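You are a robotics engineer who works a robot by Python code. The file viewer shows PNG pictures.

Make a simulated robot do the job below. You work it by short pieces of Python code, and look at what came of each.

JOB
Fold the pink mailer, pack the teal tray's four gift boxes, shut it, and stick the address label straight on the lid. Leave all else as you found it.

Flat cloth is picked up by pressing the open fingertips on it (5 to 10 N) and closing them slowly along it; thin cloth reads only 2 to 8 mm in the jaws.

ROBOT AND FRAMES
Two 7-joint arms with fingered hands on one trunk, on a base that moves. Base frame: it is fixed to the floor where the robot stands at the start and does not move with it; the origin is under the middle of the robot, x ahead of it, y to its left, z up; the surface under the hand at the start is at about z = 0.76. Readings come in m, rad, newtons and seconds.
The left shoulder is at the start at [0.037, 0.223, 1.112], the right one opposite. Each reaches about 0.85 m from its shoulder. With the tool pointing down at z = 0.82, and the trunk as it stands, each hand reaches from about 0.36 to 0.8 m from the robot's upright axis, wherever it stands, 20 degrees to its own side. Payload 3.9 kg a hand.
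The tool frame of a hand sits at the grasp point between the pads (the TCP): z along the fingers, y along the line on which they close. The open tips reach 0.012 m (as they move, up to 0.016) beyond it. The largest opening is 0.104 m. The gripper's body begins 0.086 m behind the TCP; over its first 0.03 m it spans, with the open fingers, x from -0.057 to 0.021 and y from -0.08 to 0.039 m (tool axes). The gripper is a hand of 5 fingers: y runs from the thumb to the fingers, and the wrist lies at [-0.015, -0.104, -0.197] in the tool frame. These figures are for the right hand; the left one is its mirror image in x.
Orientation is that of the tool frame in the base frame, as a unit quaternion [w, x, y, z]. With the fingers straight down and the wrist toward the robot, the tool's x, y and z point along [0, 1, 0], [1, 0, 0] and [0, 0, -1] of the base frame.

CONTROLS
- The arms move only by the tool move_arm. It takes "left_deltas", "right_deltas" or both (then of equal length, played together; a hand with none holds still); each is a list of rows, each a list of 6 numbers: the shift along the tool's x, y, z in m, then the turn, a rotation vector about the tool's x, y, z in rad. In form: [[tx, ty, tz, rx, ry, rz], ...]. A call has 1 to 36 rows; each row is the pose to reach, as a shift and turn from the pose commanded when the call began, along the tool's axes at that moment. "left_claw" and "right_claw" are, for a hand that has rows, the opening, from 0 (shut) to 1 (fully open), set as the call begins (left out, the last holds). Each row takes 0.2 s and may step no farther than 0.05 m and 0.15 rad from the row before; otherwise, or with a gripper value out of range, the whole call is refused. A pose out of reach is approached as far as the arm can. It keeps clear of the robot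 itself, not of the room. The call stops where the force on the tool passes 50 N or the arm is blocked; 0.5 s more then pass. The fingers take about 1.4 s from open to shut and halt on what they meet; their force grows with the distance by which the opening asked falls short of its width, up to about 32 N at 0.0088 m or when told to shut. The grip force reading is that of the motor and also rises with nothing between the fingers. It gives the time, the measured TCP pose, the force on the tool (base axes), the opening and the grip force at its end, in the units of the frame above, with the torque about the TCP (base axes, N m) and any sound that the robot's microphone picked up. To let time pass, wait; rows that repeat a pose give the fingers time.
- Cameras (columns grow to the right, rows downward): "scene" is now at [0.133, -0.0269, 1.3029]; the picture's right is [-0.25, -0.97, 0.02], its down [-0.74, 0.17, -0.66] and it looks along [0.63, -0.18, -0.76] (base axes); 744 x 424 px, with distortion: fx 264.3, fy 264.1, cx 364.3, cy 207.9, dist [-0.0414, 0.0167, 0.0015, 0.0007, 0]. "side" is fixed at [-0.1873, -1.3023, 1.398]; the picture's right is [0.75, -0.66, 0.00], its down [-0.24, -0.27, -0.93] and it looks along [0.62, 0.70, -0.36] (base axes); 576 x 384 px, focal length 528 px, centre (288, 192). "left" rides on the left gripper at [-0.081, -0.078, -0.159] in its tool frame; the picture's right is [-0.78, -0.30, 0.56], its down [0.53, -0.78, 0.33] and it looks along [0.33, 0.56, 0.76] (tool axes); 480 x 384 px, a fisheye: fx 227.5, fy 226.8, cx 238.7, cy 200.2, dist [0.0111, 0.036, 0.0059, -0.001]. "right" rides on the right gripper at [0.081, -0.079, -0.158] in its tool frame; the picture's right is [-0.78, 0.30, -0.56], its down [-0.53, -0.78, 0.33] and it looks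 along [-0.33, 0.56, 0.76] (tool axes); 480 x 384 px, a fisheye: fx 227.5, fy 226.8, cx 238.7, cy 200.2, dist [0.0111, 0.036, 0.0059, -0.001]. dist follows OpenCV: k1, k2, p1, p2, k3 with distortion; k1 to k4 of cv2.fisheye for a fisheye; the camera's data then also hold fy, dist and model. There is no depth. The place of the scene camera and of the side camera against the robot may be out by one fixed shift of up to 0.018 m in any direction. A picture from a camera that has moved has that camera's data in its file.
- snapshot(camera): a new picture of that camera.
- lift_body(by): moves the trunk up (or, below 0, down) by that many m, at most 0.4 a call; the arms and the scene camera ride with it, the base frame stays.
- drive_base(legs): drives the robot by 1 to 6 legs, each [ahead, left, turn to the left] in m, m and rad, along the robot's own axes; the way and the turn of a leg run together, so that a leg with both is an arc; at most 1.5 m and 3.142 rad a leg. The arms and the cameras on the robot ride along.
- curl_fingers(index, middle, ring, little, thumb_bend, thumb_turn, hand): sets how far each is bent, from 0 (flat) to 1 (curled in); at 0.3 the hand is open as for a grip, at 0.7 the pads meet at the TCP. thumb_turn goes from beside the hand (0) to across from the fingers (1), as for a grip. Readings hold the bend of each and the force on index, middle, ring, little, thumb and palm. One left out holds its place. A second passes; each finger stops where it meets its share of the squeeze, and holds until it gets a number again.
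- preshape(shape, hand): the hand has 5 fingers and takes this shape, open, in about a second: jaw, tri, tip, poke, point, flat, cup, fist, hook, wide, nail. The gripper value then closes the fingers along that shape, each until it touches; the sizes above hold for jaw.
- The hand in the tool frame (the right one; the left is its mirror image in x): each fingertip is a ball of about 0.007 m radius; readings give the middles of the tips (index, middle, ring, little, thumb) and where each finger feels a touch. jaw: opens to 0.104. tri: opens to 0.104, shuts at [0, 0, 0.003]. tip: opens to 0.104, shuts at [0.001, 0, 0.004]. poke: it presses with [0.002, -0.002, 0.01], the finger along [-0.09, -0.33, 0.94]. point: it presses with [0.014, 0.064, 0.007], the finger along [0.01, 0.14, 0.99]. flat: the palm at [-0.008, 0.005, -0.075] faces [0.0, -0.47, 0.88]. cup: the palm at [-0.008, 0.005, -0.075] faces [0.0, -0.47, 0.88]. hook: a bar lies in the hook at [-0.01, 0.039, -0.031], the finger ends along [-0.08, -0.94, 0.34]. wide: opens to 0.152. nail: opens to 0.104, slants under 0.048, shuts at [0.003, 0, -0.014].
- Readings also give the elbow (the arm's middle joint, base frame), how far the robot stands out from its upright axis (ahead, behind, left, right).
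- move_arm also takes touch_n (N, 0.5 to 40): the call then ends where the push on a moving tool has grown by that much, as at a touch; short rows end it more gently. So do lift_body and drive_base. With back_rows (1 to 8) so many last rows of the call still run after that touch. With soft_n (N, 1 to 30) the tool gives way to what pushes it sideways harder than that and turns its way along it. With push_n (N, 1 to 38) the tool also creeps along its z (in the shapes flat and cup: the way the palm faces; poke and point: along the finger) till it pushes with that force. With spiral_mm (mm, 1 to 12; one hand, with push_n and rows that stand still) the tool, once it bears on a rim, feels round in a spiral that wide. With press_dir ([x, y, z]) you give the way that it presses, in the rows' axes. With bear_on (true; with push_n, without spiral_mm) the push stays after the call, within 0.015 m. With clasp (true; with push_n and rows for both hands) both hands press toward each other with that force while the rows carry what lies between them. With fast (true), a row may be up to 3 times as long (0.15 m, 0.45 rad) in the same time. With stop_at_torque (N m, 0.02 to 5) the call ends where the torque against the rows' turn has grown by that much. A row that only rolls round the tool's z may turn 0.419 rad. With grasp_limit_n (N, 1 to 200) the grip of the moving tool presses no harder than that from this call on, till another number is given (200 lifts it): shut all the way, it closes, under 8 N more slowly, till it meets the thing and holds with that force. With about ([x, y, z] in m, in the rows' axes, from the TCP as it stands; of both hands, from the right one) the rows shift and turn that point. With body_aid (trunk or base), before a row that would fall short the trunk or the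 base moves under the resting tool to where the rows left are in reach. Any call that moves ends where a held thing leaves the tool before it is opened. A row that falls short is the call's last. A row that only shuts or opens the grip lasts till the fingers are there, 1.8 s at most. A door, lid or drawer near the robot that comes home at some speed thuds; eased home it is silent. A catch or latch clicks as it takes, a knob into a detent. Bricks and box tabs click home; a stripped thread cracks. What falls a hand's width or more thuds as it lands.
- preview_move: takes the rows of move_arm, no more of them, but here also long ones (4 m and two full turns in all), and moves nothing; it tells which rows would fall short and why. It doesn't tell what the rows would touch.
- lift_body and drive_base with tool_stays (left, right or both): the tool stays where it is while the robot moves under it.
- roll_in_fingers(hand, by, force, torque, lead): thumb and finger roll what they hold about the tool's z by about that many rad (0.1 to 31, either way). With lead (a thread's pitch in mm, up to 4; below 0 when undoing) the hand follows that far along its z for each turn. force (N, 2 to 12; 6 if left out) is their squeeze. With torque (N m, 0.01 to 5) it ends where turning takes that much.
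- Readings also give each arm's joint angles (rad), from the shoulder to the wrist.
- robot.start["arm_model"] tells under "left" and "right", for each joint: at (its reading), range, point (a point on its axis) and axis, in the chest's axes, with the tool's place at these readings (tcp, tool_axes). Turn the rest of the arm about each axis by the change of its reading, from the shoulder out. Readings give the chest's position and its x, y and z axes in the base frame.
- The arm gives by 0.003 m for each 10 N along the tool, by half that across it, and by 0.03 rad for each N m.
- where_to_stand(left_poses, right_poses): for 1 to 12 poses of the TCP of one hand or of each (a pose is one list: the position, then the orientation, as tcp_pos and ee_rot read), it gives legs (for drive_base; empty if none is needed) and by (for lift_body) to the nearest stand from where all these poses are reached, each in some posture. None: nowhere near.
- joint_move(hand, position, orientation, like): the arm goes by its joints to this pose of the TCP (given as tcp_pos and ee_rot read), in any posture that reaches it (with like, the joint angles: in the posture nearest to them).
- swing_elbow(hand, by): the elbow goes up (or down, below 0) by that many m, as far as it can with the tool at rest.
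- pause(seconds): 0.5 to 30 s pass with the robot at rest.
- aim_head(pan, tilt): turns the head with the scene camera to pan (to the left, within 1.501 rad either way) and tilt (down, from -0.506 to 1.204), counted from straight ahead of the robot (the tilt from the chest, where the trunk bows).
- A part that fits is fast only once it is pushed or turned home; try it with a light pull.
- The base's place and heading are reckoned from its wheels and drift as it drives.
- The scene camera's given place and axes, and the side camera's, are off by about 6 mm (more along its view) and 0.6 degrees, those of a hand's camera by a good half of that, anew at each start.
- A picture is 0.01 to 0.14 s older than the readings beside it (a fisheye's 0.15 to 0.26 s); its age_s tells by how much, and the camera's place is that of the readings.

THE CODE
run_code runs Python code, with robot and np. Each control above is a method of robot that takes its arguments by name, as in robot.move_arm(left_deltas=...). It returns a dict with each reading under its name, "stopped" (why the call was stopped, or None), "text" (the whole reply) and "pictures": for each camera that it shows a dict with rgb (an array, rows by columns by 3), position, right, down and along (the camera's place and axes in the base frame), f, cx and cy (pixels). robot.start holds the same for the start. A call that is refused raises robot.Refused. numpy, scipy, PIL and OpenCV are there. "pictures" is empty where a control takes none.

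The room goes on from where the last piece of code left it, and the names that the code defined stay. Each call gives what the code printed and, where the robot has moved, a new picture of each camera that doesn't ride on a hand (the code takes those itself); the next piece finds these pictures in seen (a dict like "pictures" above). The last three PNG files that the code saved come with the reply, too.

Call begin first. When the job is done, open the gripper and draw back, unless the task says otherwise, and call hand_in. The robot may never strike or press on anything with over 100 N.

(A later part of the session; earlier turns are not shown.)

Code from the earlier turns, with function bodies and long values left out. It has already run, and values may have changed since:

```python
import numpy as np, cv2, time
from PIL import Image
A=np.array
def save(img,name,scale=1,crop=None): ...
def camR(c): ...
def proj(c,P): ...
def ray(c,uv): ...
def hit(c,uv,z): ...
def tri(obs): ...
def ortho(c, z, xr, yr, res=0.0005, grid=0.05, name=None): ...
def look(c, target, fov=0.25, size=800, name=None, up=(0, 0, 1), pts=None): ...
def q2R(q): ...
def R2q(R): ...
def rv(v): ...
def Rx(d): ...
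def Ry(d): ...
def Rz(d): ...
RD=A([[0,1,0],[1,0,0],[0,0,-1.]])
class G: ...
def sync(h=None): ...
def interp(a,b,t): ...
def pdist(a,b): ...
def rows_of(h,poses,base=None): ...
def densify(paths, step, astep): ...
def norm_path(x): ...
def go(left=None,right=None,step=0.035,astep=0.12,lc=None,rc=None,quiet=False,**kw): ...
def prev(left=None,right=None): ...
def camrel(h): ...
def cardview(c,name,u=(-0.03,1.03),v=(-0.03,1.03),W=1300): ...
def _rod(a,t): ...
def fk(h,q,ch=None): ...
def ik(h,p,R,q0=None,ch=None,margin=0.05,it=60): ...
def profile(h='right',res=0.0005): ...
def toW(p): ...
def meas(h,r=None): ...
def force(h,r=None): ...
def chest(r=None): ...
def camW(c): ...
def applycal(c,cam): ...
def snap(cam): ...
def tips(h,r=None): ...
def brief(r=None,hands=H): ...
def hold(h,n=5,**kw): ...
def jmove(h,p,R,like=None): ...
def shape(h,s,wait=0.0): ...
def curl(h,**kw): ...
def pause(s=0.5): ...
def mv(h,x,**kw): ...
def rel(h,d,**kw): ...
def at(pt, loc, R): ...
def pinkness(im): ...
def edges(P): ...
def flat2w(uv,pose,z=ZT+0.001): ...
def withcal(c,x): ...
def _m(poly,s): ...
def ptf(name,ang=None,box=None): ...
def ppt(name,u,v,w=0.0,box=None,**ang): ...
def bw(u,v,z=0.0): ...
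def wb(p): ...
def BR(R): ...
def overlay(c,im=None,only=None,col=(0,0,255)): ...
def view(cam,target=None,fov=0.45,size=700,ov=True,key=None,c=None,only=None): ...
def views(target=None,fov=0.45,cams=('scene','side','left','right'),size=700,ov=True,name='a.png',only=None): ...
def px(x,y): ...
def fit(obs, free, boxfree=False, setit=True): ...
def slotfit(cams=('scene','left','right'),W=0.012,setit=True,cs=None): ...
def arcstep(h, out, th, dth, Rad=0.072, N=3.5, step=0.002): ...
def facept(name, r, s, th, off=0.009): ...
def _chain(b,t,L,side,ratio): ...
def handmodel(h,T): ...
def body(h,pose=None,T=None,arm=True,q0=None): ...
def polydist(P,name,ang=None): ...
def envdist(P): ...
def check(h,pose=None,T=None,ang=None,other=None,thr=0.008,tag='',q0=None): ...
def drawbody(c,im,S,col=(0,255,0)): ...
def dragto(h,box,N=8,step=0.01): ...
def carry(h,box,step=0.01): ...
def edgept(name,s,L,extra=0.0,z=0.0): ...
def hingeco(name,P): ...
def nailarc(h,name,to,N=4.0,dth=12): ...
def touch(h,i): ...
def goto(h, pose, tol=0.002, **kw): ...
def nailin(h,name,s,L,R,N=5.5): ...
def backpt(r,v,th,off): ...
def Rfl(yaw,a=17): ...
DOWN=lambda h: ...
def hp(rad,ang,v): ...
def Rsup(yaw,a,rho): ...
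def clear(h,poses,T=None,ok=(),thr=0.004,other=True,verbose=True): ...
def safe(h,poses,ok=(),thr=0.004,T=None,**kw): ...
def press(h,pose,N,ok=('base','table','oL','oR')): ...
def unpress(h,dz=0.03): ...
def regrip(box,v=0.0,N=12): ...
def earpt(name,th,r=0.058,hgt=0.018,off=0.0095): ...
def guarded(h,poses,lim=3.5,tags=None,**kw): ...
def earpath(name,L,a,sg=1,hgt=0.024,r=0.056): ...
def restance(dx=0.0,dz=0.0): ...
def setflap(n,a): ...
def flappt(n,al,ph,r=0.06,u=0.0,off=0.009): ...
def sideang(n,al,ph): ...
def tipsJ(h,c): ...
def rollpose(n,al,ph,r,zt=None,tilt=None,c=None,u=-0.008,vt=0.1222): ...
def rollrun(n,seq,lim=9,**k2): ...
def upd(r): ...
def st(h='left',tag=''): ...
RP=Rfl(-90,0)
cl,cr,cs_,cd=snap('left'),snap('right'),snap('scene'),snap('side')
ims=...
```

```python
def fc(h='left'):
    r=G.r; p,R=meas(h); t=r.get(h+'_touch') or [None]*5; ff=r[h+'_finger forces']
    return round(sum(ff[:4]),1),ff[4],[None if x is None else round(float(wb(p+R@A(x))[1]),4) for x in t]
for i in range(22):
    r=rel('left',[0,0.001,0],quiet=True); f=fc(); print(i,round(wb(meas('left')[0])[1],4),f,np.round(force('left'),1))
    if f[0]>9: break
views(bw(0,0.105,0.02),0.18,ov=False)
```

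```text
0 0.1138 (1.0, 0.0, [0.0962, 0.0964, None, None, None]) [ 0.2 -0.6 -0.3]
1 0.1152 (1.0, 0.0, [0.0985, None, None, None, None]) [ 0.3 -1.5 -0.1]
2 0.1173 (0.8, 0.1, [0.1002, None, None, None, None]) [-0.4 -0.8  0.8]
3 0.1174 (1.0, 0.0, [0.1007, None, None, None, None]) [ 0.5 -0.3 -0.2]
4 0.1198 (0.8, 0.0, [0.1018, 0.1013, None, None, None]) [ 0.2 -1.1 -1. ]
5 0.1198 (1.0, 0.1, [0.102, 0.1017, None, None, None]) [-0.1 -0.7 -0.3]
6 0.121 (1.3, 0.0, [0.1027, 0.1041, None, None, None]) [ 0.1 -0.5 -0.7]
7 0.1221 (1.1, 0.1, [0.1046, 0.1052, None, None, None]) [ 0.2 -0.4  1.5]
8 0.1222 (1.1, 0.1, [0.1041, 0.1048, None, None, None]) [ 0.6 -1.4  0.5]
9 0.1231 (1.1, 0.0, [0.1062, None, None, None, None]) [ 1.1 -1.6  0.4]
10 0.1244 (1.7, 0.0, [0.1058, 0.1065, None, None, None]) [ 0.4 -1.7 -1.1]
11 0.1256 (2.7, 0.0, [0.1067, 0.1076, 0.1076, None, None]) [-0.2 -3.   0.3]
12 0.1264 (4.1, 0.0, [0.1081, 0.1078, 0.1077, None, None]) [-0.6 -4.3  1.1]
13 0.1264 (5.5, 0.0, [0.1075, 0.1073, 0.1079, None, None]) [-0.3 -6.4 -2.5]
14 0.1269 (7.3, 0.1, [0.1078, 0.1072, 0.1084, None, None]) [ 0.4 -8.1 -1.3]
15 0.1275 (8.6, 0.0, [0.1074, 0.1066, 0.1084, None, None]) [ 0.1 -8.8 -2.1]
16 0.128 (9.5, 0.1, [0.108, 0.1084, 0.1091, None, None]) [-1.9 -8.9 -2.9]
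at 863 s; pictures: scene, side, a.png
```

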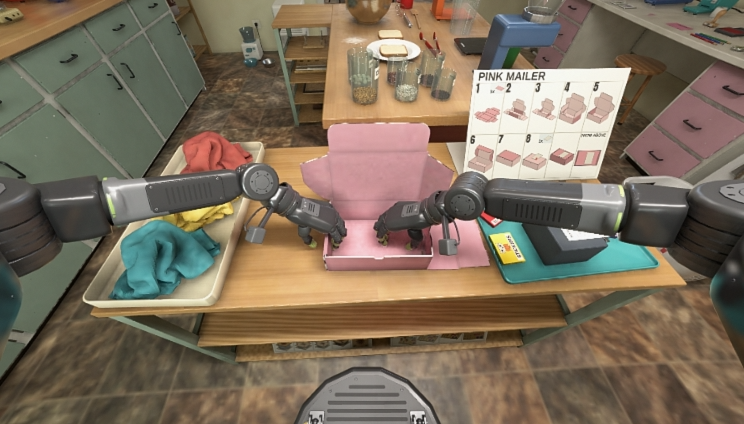

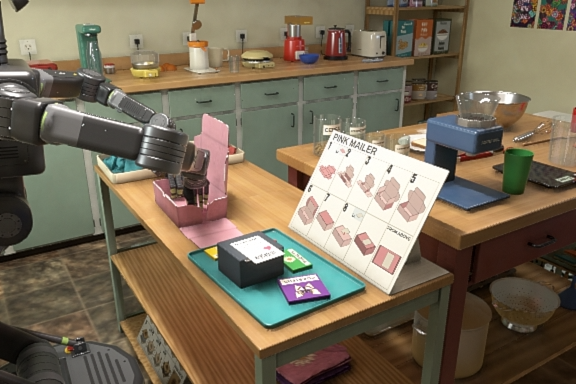

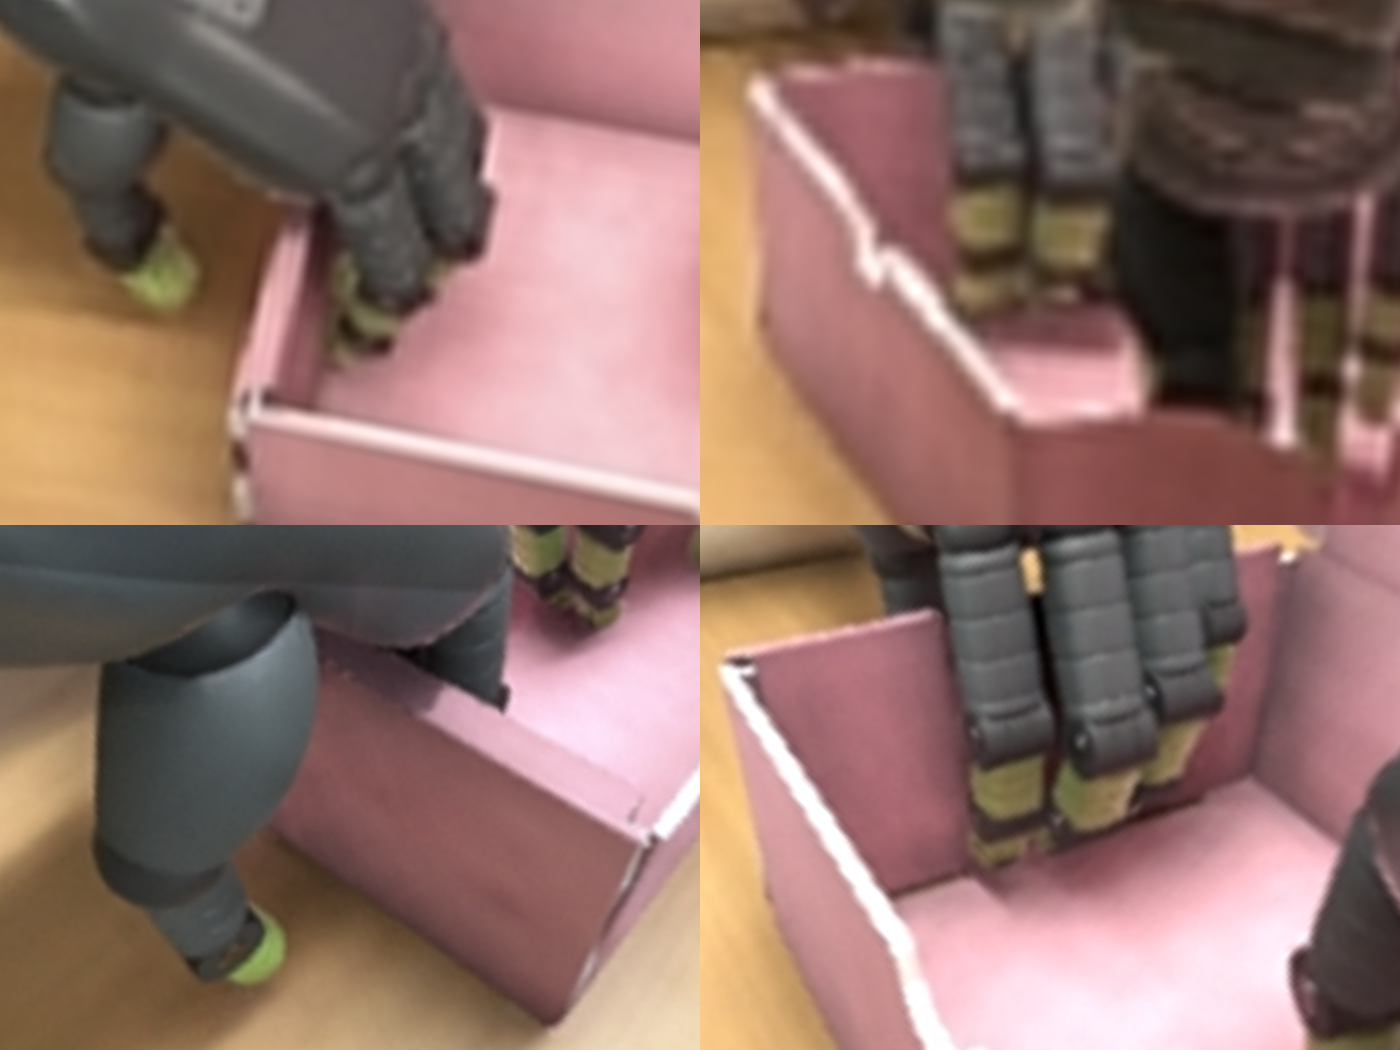

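```python
r=mv('left',(bw(-0.002,0.1135,0.0185),RP),quiet=True,step=0.003); st()
r=hold('left',8,left_claw=0.0,grasp_limit_n=5); st(tag='pinch')
unpress('right',0.03); st()
p,R=G.cmd['right']
safe('right',[(p+A([0,0,0.09]),R)],ok=('dR',))
G.ang.update(F=88,B=86.5,lid=-3)
safe('right',(bw(-0.06,-0.06,0.16),BR(Rz(40)@RD)))
shape('right','point',1.0); print(G.r['right_fingertips'],G.r['right_bend']); st()
PT=A(G.r['right_fingertips'][0]); ob=body('left')
for yaw in (20,30,40,50):
    for a in (0,15):
        check('right',at(bw(-0.052,0.110,0.083),PT,Rfl(yaw,a)),other=ob,tag=str((yaw,a)))
```

```text
w 0.0334 [0.4, 0.2, 0.0, 0.1, 0.0, 0.0] [-0.1 -1.   0.1] tcp [-0.0042  0.1158  0.0185] [0.0169, None, None, None, None] None
pinch w 0.0147 [0.3, 0.3, 0.6, 0.0, 3.0, 0.0] [0.5 2.  0.5] tcp [-0.0035  0.1146  0.0168] [None, None, 0.0095, None, -0.0014] None
!! right off by 0.0133 m 0.013 rad
 w 0.0147 [0.1, 0.2, 1.0, 0.0, 1.7, 0.1] [-0.3 -0.2  0.1] tcp [-0.0036  0.1148  0.0168] [None, None, 0.009, None, -0.0009] None
[[0.0144, 0.0624, 0.0001], [-0.0095, -0.0069, -0.0581], [-0.026, -0.0087, -0.0633], [-0.0362, -0.0094, -0.0673], [0.0177, 0.0313, -0.0273]] [0.28, 1.0, 1.0, 1.0, 0.99, 0.87]
 w 0.0147 [0.3, 0.2, 0.8, 0.0, 1.8, 0.0] [-0.4  0.5  0. ] tcp [-0.0037  0.1148  0.0167] [None, None, 0.0092, None, 0.0001] None
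(20, 0) right ik 0mm 0.00 [ 1.4  0.3 -1.8  2.1  0.6 -1.5  1.6]  eFL[index3 5] oL[index3 1] sL[index3 0] iL[index3 1] other[index2-palm 21]
(20, 15) right ik 0mm 0.00 [ 1.1  0.3 -1.7  2.2  0.1 -1.6  1.5]  eFL[index3 5] oL[index3 1] sL[index3 0] iL[index3 1] other[index2-palm 25]
(30, 0) right ik 0mm 0.00 [ 1.4  0.4 -1.7  2.1  0.6 -1.3  1.4]  eFL[index3 5] oL[index3 1] sL[index3 0] iL[index3 1] other[index2-palm 21]
(30, 15) right ik 0mm 0.00 [ 1.1  0.4 -1.7  2.2  0.1 -1.4  1.4]  eFL[index3 5] oL[index3 1] sL[index3 0] iL[index3 1] other[index2-palm 24]
(40, 0) right ik 0mm 0.00 [ 1.3  0.4 -1.7  2.1  0.7 -1.2  1.1]  eFL[index3 5] oL[index3 1] sL[index3 0] iL[index3 1] other[index2-palm 20]
(40, 15) right ik 0mm 0.00 [ 1.1  0.5 -1.6  2.2  0.2 -1.1  1.2]  eFL[index3 5] oL[index3 1] sL[index3 0] iL[index3 1] other[index2-palm 24]
(50, 0) right ik 0mm 0.00 [ 1.4  0.5 -1.7  2.1  0.8 -1.   0.9]  eFL[index3 5] oL[index3 1] sL[index3 0] iL[index3 1] other[index2-palm 20]
(50, 15) right ik 0mm 0.00 [ 1.1  0.6 -1.6  2.2  0.3 -0.9  1. ]  eFL[index3 5] oL[index3 1] sL[index3 0] iL[index3 1] other[index2-palm 23]
at 876 s; pictures: scene, side
```

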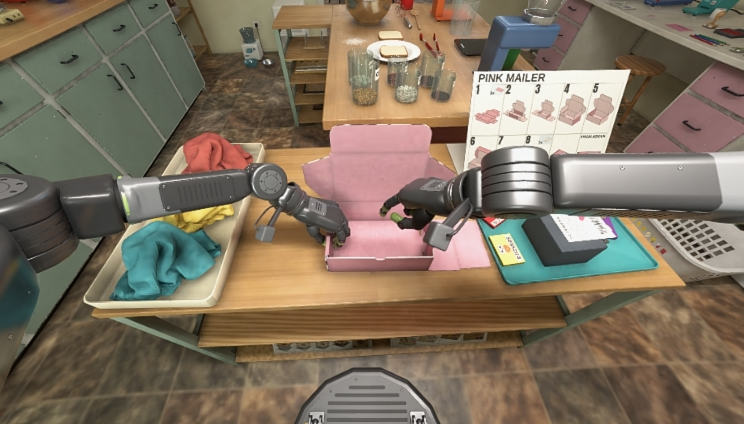

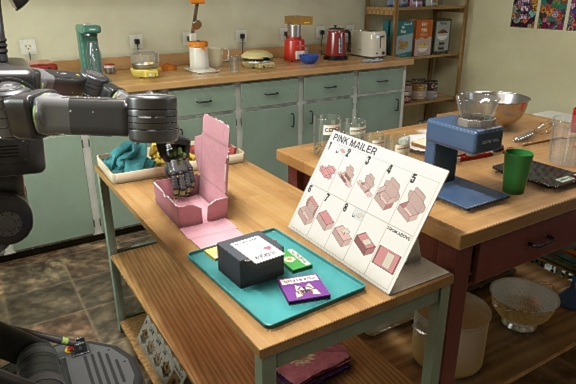

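```python
r=hold('left',6,left_claw=0.0,grasp_limit_n=8); st(tag='pinch')
RR=Rfl(45,10)
safe('right',[at(bw(-0.055,0.06,0.13),PT,RR),at(bw(-0.052,0.110,0.105),PT,RR)])
st()
views(bw(-0.04,0.11,0.05),0.16,ov=False,name='b.png')
views(bw(0,0.03,0.05),0.36)
```

```text
pinch w 0.0132 [1.9, 1.3, 1.2, 0.1, 5.0, 0.0] [-0.1  1.2  0.2] tcp [-0.005   0.1135  0.0184] [0.0104, 0.0109, 0.0095, None, -0.0002] None
 w 0.0133 [2.1, 1.6, 1.0, 0.0, 4.6, 0.0] [-1.  -0.2 -0.5] tcp [-0.0049  0.1139  0.0183] [0.0104, 0.0098, 0.0097, None, 0.0005] None
at 880 s; pictures: scene, side, b.png, a.png
```

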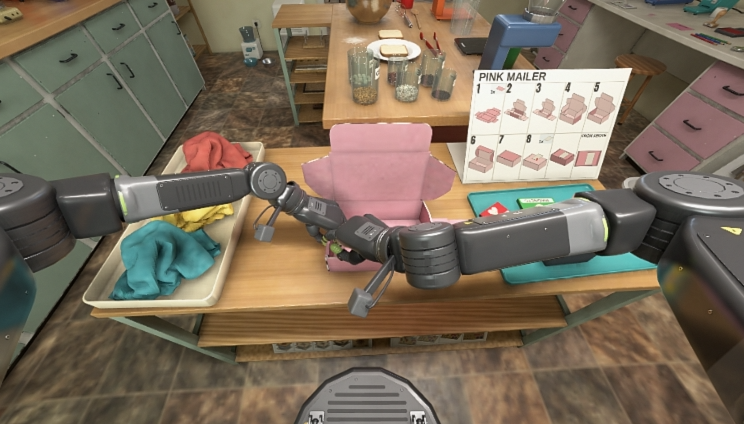

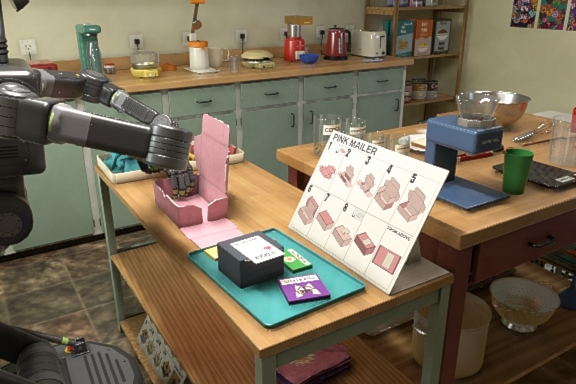

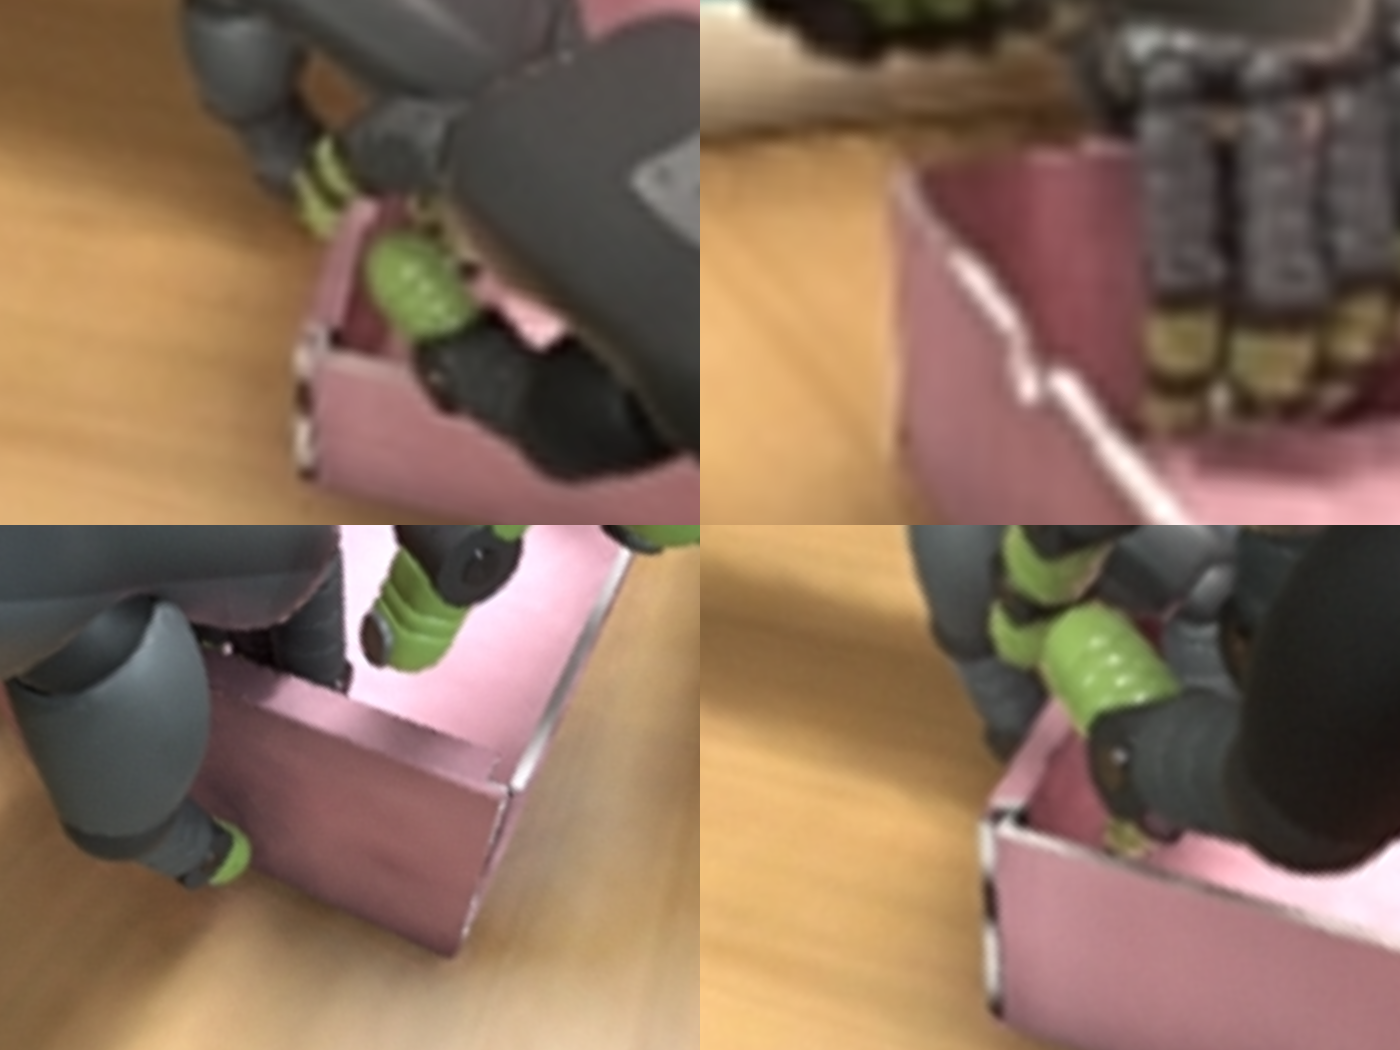

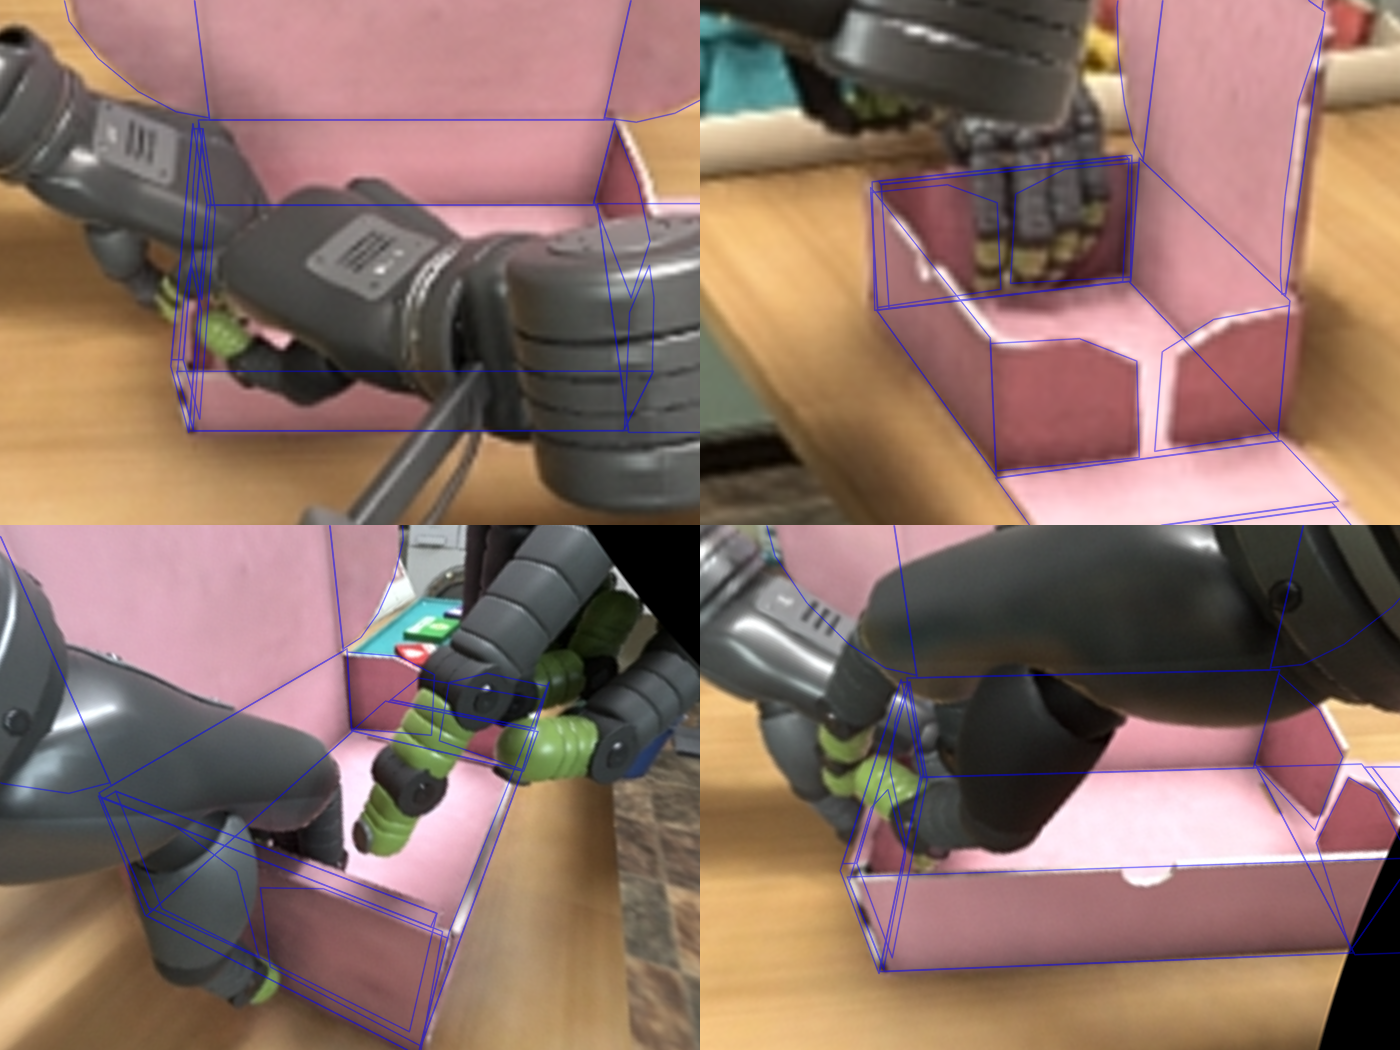

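```python
goto('right',at(bw(-0.052,0.108,0.088),PT,RR))
for i in range(16):
    r=rel('right',[0,0,-0.0015],quiet=True); f=r['right_finger forces']; t=touch('right',0); p,R=meas('right')
    print(i,wb(tips('right')[0]),f[0],np.round(force('right'),1),None if t is None else wb(p+R@A(t)),r['left_finger forces'],np.round(force('left'),1))
    if f[0]>11 or G.sounds or max(f[1:])>2: break
views(bw(-0.04,0.11,0.05),0.16,ov=False)
```

```text
0 [-0.0526  0.1093  0.0879] 0.1 [-0.3 -0.1  1. ] None [2.1, 1.5, 0.9, 0.0, 4.8, 0.0] [0.6 0.5 0.4]
1 [-0.0523  0.1098  0.0856] 0.0 [-0.1  0.7 -0.3] None [2.2, 1.5, 0.9, 0.1, 4.8, 0.1] [-0.3  0.4  0.1]
2 [-0.0533  0.1099  0.0855] 0.1 [ 0.4 -0.4  0.1] None [2.1, 1.5, 0.9, 0.0, 4.7, 0.0] [ 0.2  0.2 -0.7]
3 [-0.054   0.1096  0.0837] 0.0 [-0.2  0.5 -0.8] None [2.1, 1.4, 1.1, 0.0, 4.8, 0.0] [-0.3  0.5  0.2]
4 [-0.0522  0.1101  0.0823] 0.2 [ 0.3 -1.   0.1] None [2.1, 1.6, 1.2, 0.0, 5.2, 0.0] [-0.4  0.2 -0.1]
5 [-0.0533  0.1096  0.0831] 0.9 [-0.1  0.6  0.6] [-0.0529  0.107   0.0775] [2.5, 1.6, 1.0, 0.0, 4.9, 0.0] [-1.1 -0.7 -0.7]
6 [-0.0535  0.1087  0.0817] 2.5 [0.8 0.8 2.4] [-0.0531  0.1055  0.0758] [2.5, 1.6, 1.0, 0.1, 4.6, 0.0] [-0.3 -1.2 -0.1]
7 [-0.053   0.1094  0.0807] 4.1 [-0.6  0.1  4.3] [-0.0534  0.1062  0.0767] [2.7, 1.9, 0.8, 0.1, 4.9, 0.0] [-0.1 -1.3 -0.4]
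8 [-0.0518  0.1104  0.078 ] 4.2 [ 0.4 -0.5  4.7] [-0.0515  0.1091  0.0739] [2.5, 1.8, 0.8, 0.0, 5.1, 0.1] [-0.9  0.5  0.2]
9 [-0.052   0.1101  0.0799] 5.4 [-0.3  2.   5.5] [-0.0529  0.1085  0.0757] [2.7, 1.9, 1.0, 0.0, 4.9, 0.1] [-0.9  0.  -0.2]
!! right off by 0.0069 m 0.018 rad
10 [-0.0522  0.1094  0.0799] 7.8 [-0.9  0.5  8.1] [-0.0524  0.1073  0.0763] [2.7, 1.5, 1.0, 0.1, 4.7, 0.1] [-0.1  0.5 -0.3]
!! right off by 0.0075 m 0.023 rad
11 [-0.0529  0.1095  0.0793] 9.3 [-1.2  0.9 10. ] [-0.053   0.1068  0.0755] [2.4, 1.5, 0.8, 0.1, 4.6, 0.0] [ 0.2  0.1 -0.8]
!! right off by 0.0069 m 0.031 rad
12 [-0.0517  0.1093  0.0779] 11.1 [-0.1  0.7 11.3] [-0.0521  0.1087  0.0736] [2.5, 1.3, 0.8, 0.0, 4.7, 0.0] [ 0.6 -0.1 -0.2]
at 890 s; pictures: scene, side, a.png
```

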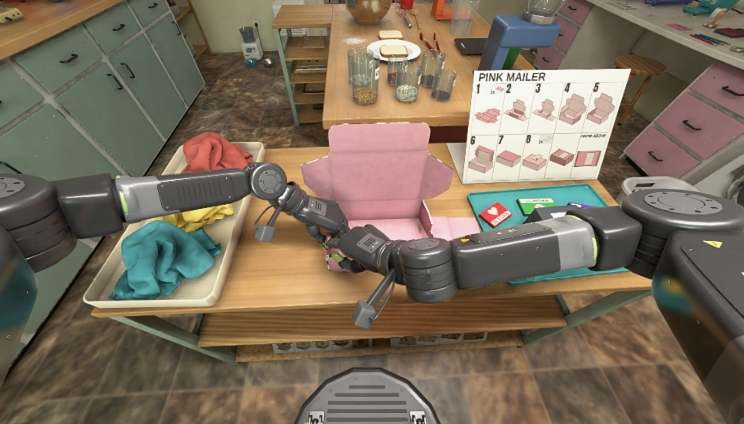

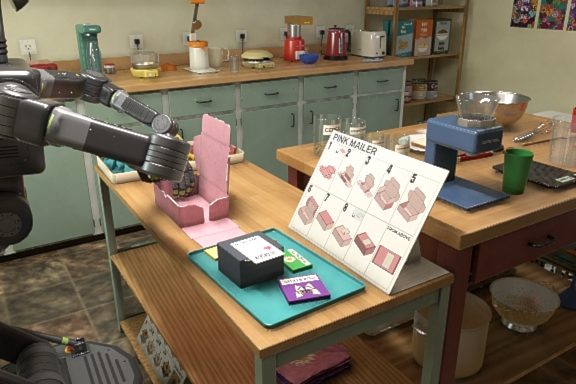

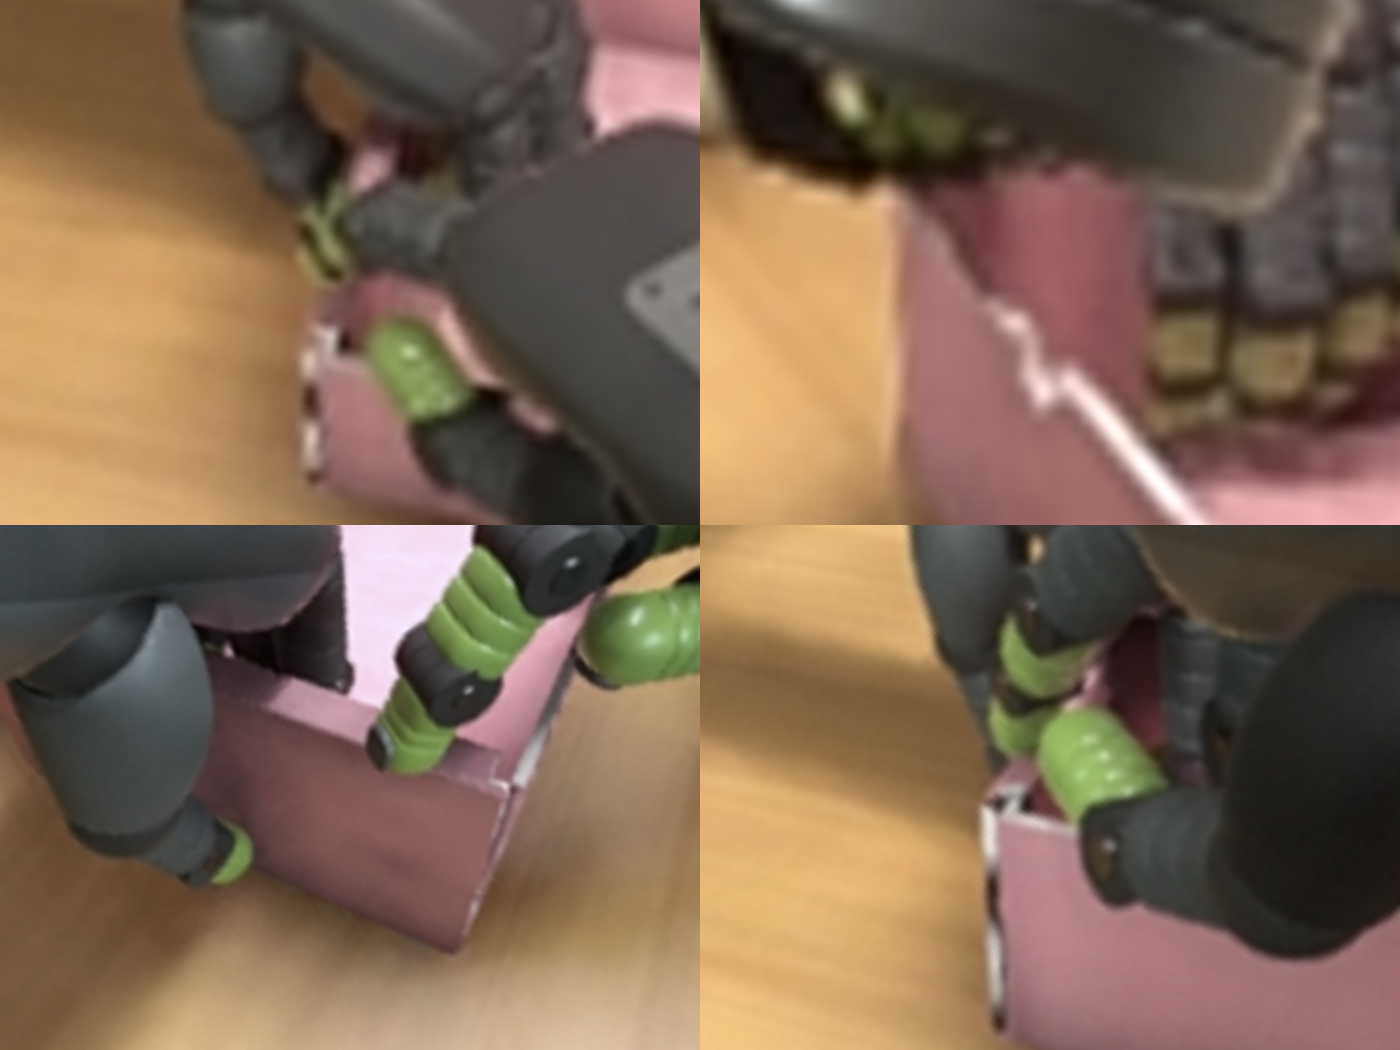

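```python
goto('right',at(bw(-0.050,0.104,0.088),PT,RR))
print(wb(tips('right')[0]))
for i in range(16):
    r=rel('right',[0,0,-0.002],quiet=True); f=r['right_finger forces']; t=touch('right',0); p,R=meas('right')
    print(i,wb(tips('right')[0]),f[0],np.round(force('right'),1),None if t is None else wb(p+R@A(t)),r['left_finger forces'],np.round(force('left'),1))
    if f[0]>15 or G.sounds or max(f[1:])>2: break
if not G.sounds:
    r=hold('left',6,left_claw=0.0,grasp_limit_n=16); st(tag='pinch')
views(bw(-0.04,0.11,0.05),0.16,ov=False)
```

```text
[-0.0486  0.1034  0.0866]
0 [-0.0484  0.1038  0.0858] 0.0 [-0.4 -0.3 -1.2] None [3.1, 1.7, 0.2, 0.1, 4.9, 0.1] [ 0.9 -0.2 -0.8]
1 [-0.0486  0.1032  0.084 ] 0.0 [0.8 0.2 0. ] None [3.0, 1.8, 0.0, 0.0, 4.9, 0.0] [-0.9 -0.4 -0.1]
2 [-0.0487  0.1037  0.0841] 0.2 [-1.1  0.3  0.1] None [3.1, 1.7, 0.0, 0.0, 4.9, 0.1] [ 0.   0.3 -0.3]
3 [-0.049   0.1053  0.0818] 0.8 [-0.6 -1.   1.3] [-0.0473  0.1035  0.0769] [3.0, 1.8, 0.1, 0.0, 4.8, 0.0] [ 0.7 -0.   0.4]
4 [-0.0469  0.1037  0.081 ] 1.8 [-1.2  0.2  2. ] [-0.0472  0.1017  0.076 ] [2.9, 1.7, 0.1, 0.1, 4.7, 0.1] [ 0.4 -0.   0.2]
5 [-0.0469  0.1046  0.0807] 3.3 [-0.3  1.4  3.2] [-0.0467  0.1032  0.0757] [3.6, 1.3, 0.2, 0.0, 4.7, 0.0] [-1.2 -0.2  0.6]
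6 [-0.0475  0.1064  0.079 ] 4.7 [-0.8 -0.8  5.2] [-0.0456  0.1044  0.0749] [3.7, 1.2, 0.1, 0.0, 4.7, 0.0] [0.1 0.2 0.4]
!! right off by 0.0079 m 0.015 rad
7 [-0.047  0.106  0.082] 7.0 [-0.8  0.3  6.8] [-0.0477  0.1043  0.0772] [3.6, 1.2, 0.0, 0.0, 4.7, 0.0] [-0.4 -0.6 -0.5]
!! right off by 0.0081 m 0.023 rad
8 [-0.0464  0.1074  0.0789] 9.2 [-0.7 -0.2  9.9] [-0.0461  0.1053  0.0759] [3.6, 1.2, 0.1, 0.1, 4.8, 0.0] [-0.3 -0.3 -0.1]
!! right off by 0.0097 m 0.025 rad
9 [-0.0481  0.1066  0.0785] 10.2 [-1.  -0.6 10.6] [-0.0471  0.104   0.0752] [3.4, 1.2, 0.1, 0.1, 4.7, 0.1] [-0.   0.2  0.1]
!! right off by 0.0104 m 0.029 rad
10 [-0.0489  0.1075  0.0774] 12.5 [-1.7  0.3 13.4] [-0.0475  0.1065  0.0755] [3.4, 1.3, 0.0, 0.0, 4.4, 0.0] [ 0.1 -0.9 -0.3]
!! right off by 0.0095 m 0.028 rad
11 [-0.0467  0.1096  0.0764] 6.2 [-0.1  4.6  6.8] [-0.0473  0.1068  0.0731] [4.7, 2.0, 0.2, 0.1, 3.1, 0.0] [-0.  -2.4 -0.3]
!! right off by 0.0067 m 0.016 rad
12 [-0.0504  0.1084  0.0698] 8.2 [0.6 6.9 6. ] [-0.0508  0.1048  0.0719] [4.9, 1.6, 0.0, 0.0, 3.9, 0.0] [-0.6 -1.6  0. ]
!! right off by 0.0079 m 0.017 rad
13 [-0.0496  0.1094  0.0679] 9.2 [-0.6  7.2  7.2] [-0.0501  0.1043  0.0732] [5.1, 1.6, 0.1, 0.0, 3.8, 0.0] [-0.9 -3.3 -0.2]
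!! right off by 0.0088 m 0.019 rad
14 [-0.0495  0.1108  0.0651] 9.7 [-1.3  8.   7.5] [-0.0513  0.1051  0.0732] [5.1, 1.6, 0.2, 0.0, 3.8, 0.0] [ 0.2 -2.9  0.1]
!! right off by 0.0102 m 0.022 rad
15 [-0.0493  0.1119  0.0642] 10.6 [-1.   9.3  7.8] [-0.051   0.1068  0.0729] [5.1, 1.6, 0.1, 0.1, 3.7, 0.1] [-0.7 -3.6  0.1]
pinch w 0.0123 [8.5, 3.8, 1.6, 0.0, 10.5, 0.0] [-1.2 -3.3  0.4] tcp [-0.005   0.1145  0.0193] [0.013, 0.0109, 0.008, None, 0.0016] None
at 902 s; pictures: scene, side, a.png
```

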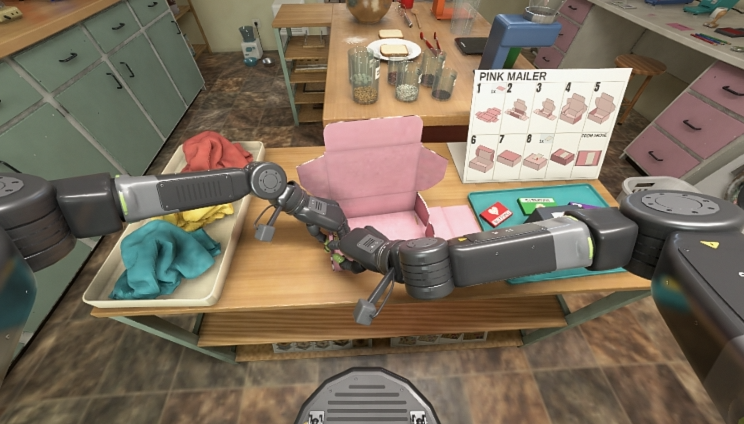

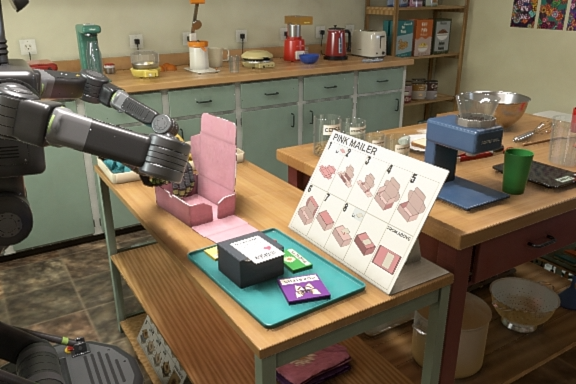

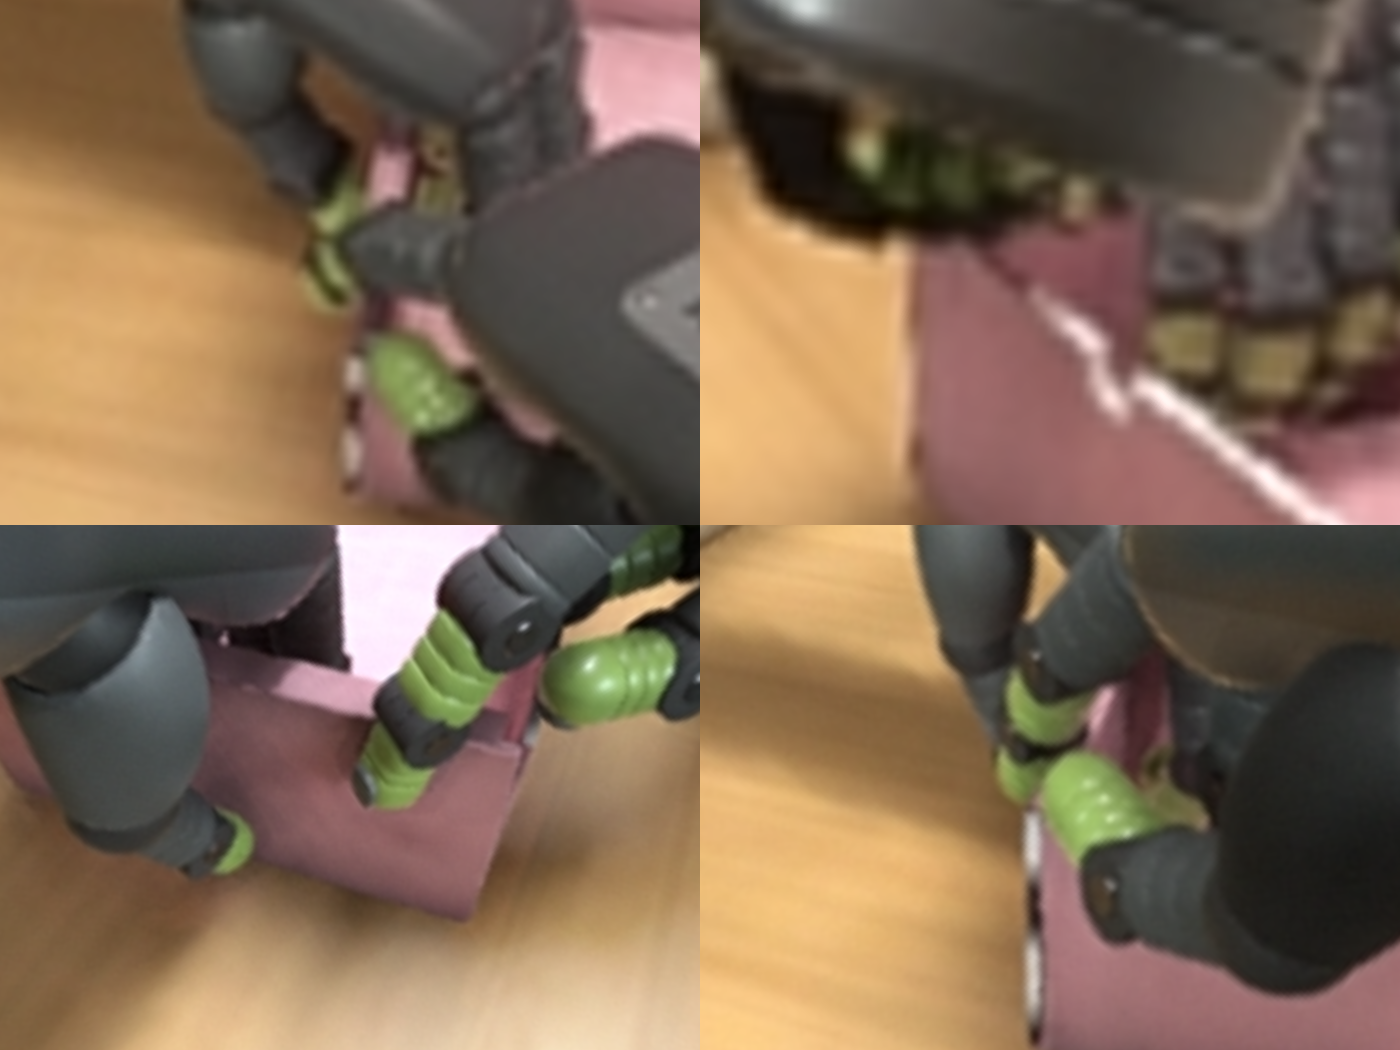

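```python
sync('right')
r=rel('right',[0,0.002,0.035],step=0.006,quiet=True); st('right'); st()
goto('right',(bw(-0.07,-0.09,0.2),BR(Rz(45)@Ry(-10)@RD)))
st()
G.box[2]+=0.16
views(bw(0,0.0,0.05),0.45)
```

```text
!! right off by 0.0106 m 0.025 rad
 w 0.0957 [0.0, 0.0, 0.0, 0.0, 0.1, 0.1] [ 0.  -0.2  0. ] tcp [-0.0798  0.0528  0.0799] [] None
 w 0.0122 [8.0, 3.4, 1.3, 0.0, 12.3, 0.0] [1.  0.7 0.6] tcp [-0.0061  0.116   0.0192] [0.0116, 0.0102, 0.0064, None, 0.0019] None
 w 0.0114 [7.8, 2.5, 1.7, 0.1, 12.1, 0.0] [ 0.5  0.3 -0.9] tcp [-0.005   0.1143  0.0185] [0.0118, 0.0091, 0.0072, None, 0.0015] None
at 907 s; pictures: scene, side, a.png
```

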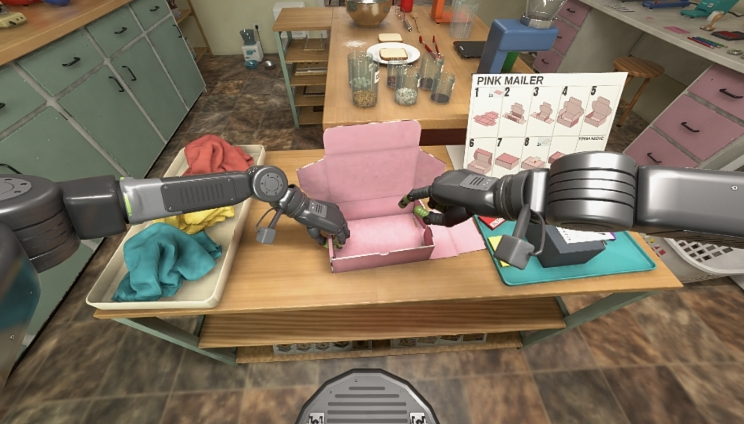

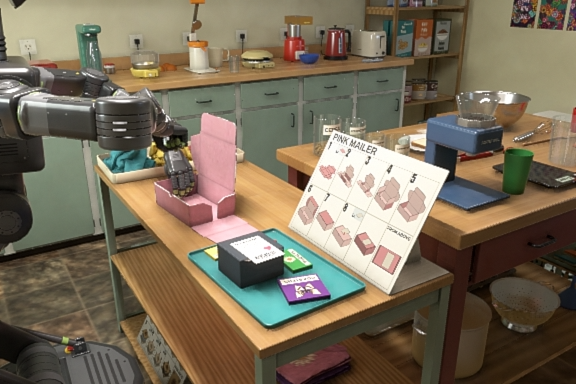

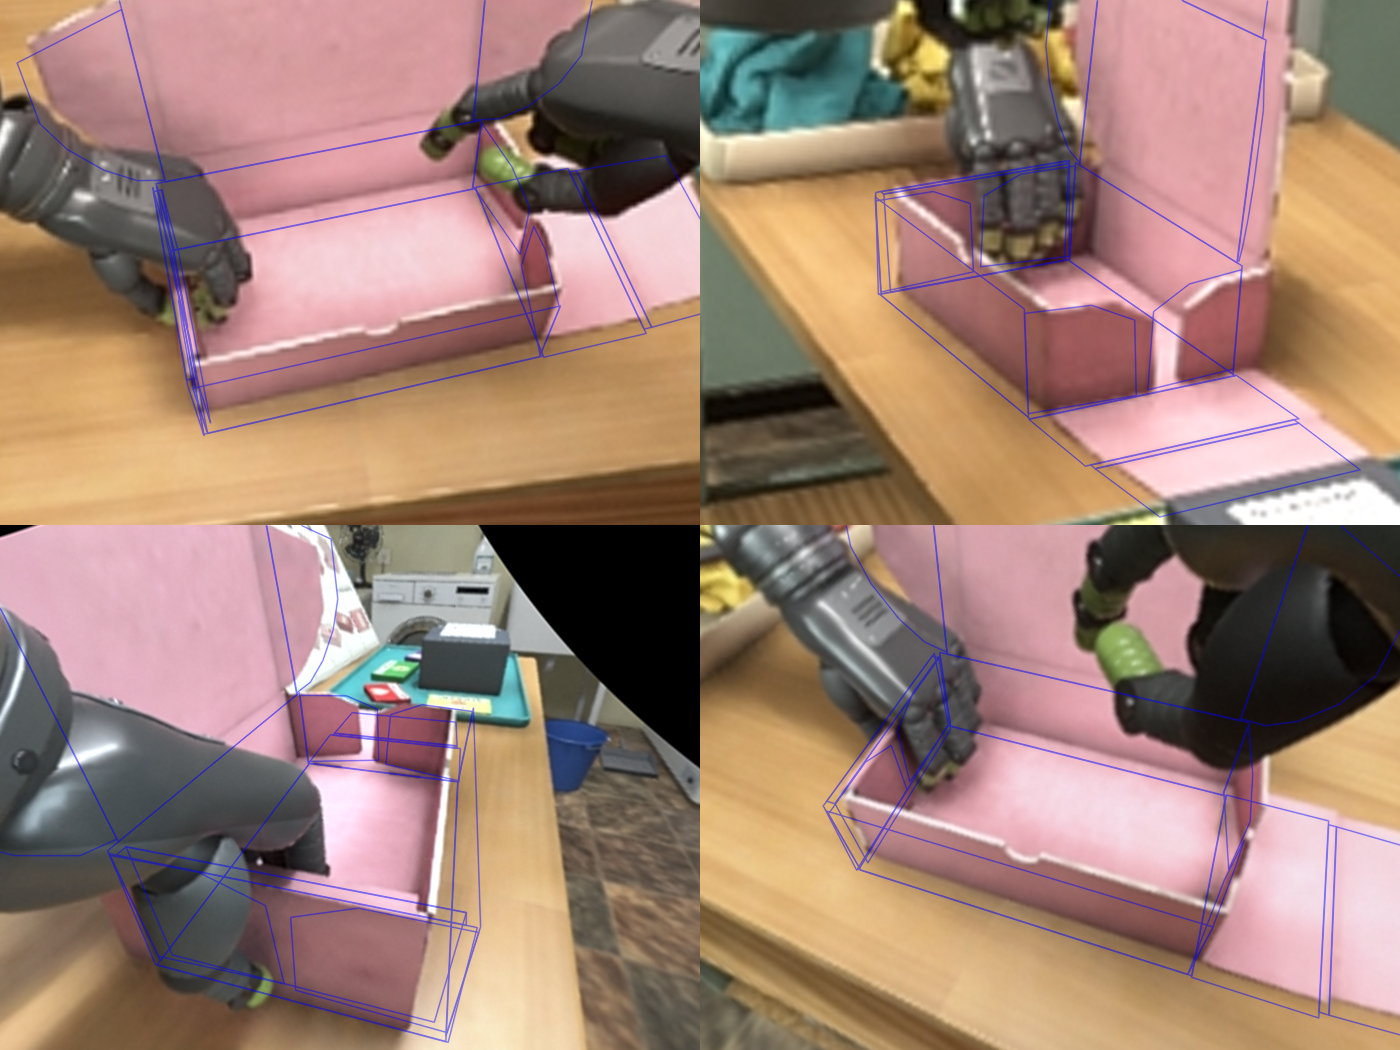

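```python
fit([('base',-0.0725,0.1135,208,407),('base',-0.0725,0.1135,866,858),('base',-0.0725,0.1145,408,1027),('base',-0.0725,-0.112,543,333),('base',-0.0725,-0.112,1046,410),('base',-0.0725,-0.112,1208,957),('oR',-0.0725,-0.1865,1324,992)],[],boxfree=True)
print(np.degrees(G.box[2]),wb(meas('left')[0]))
sync('left')
carry('left',(0.500,0.040,0.0),step=0.006); st()
views(bw(0,0.0,0.05),0.45)
```

```text
fit {} [ 0.5162 -0.0209  0.1608] res [-2.3  4.5  7.1 -5.3  3.7 -2.  -4.2  3.4  6.5  5.6 -8.5 -1.9  2.6  3. ]
9.214941899012201 [-0.0024  0.1178  0.0185]
t=909.3 stopped=None
 left p=[0.4992 0.157  0.7796] F=[ 0.  -0.6  0.1] w=0.0112 ff=[7.9, 1.9, 1.8, 0.0, 11.5, 0.0]
  left_touch: [[-0.0055, 0.0113, 0.0027], [0.0102, 0.0089, 0.0034], [0.0262, 0.0072, 0.0002], -, [0.0007, 0.0003, 0.0023]]
 w 0.0112 [7.9, 1.9, 1.8, 0.0, 11.5, 0.0] [ 0.  -0.6  0.1] tcp [-0.0008  0.117   0.0196] [0.0113, 0.0089, 0.0072, None, 0.0003] None
at 909 s; pictures: scene, side, a.png
```

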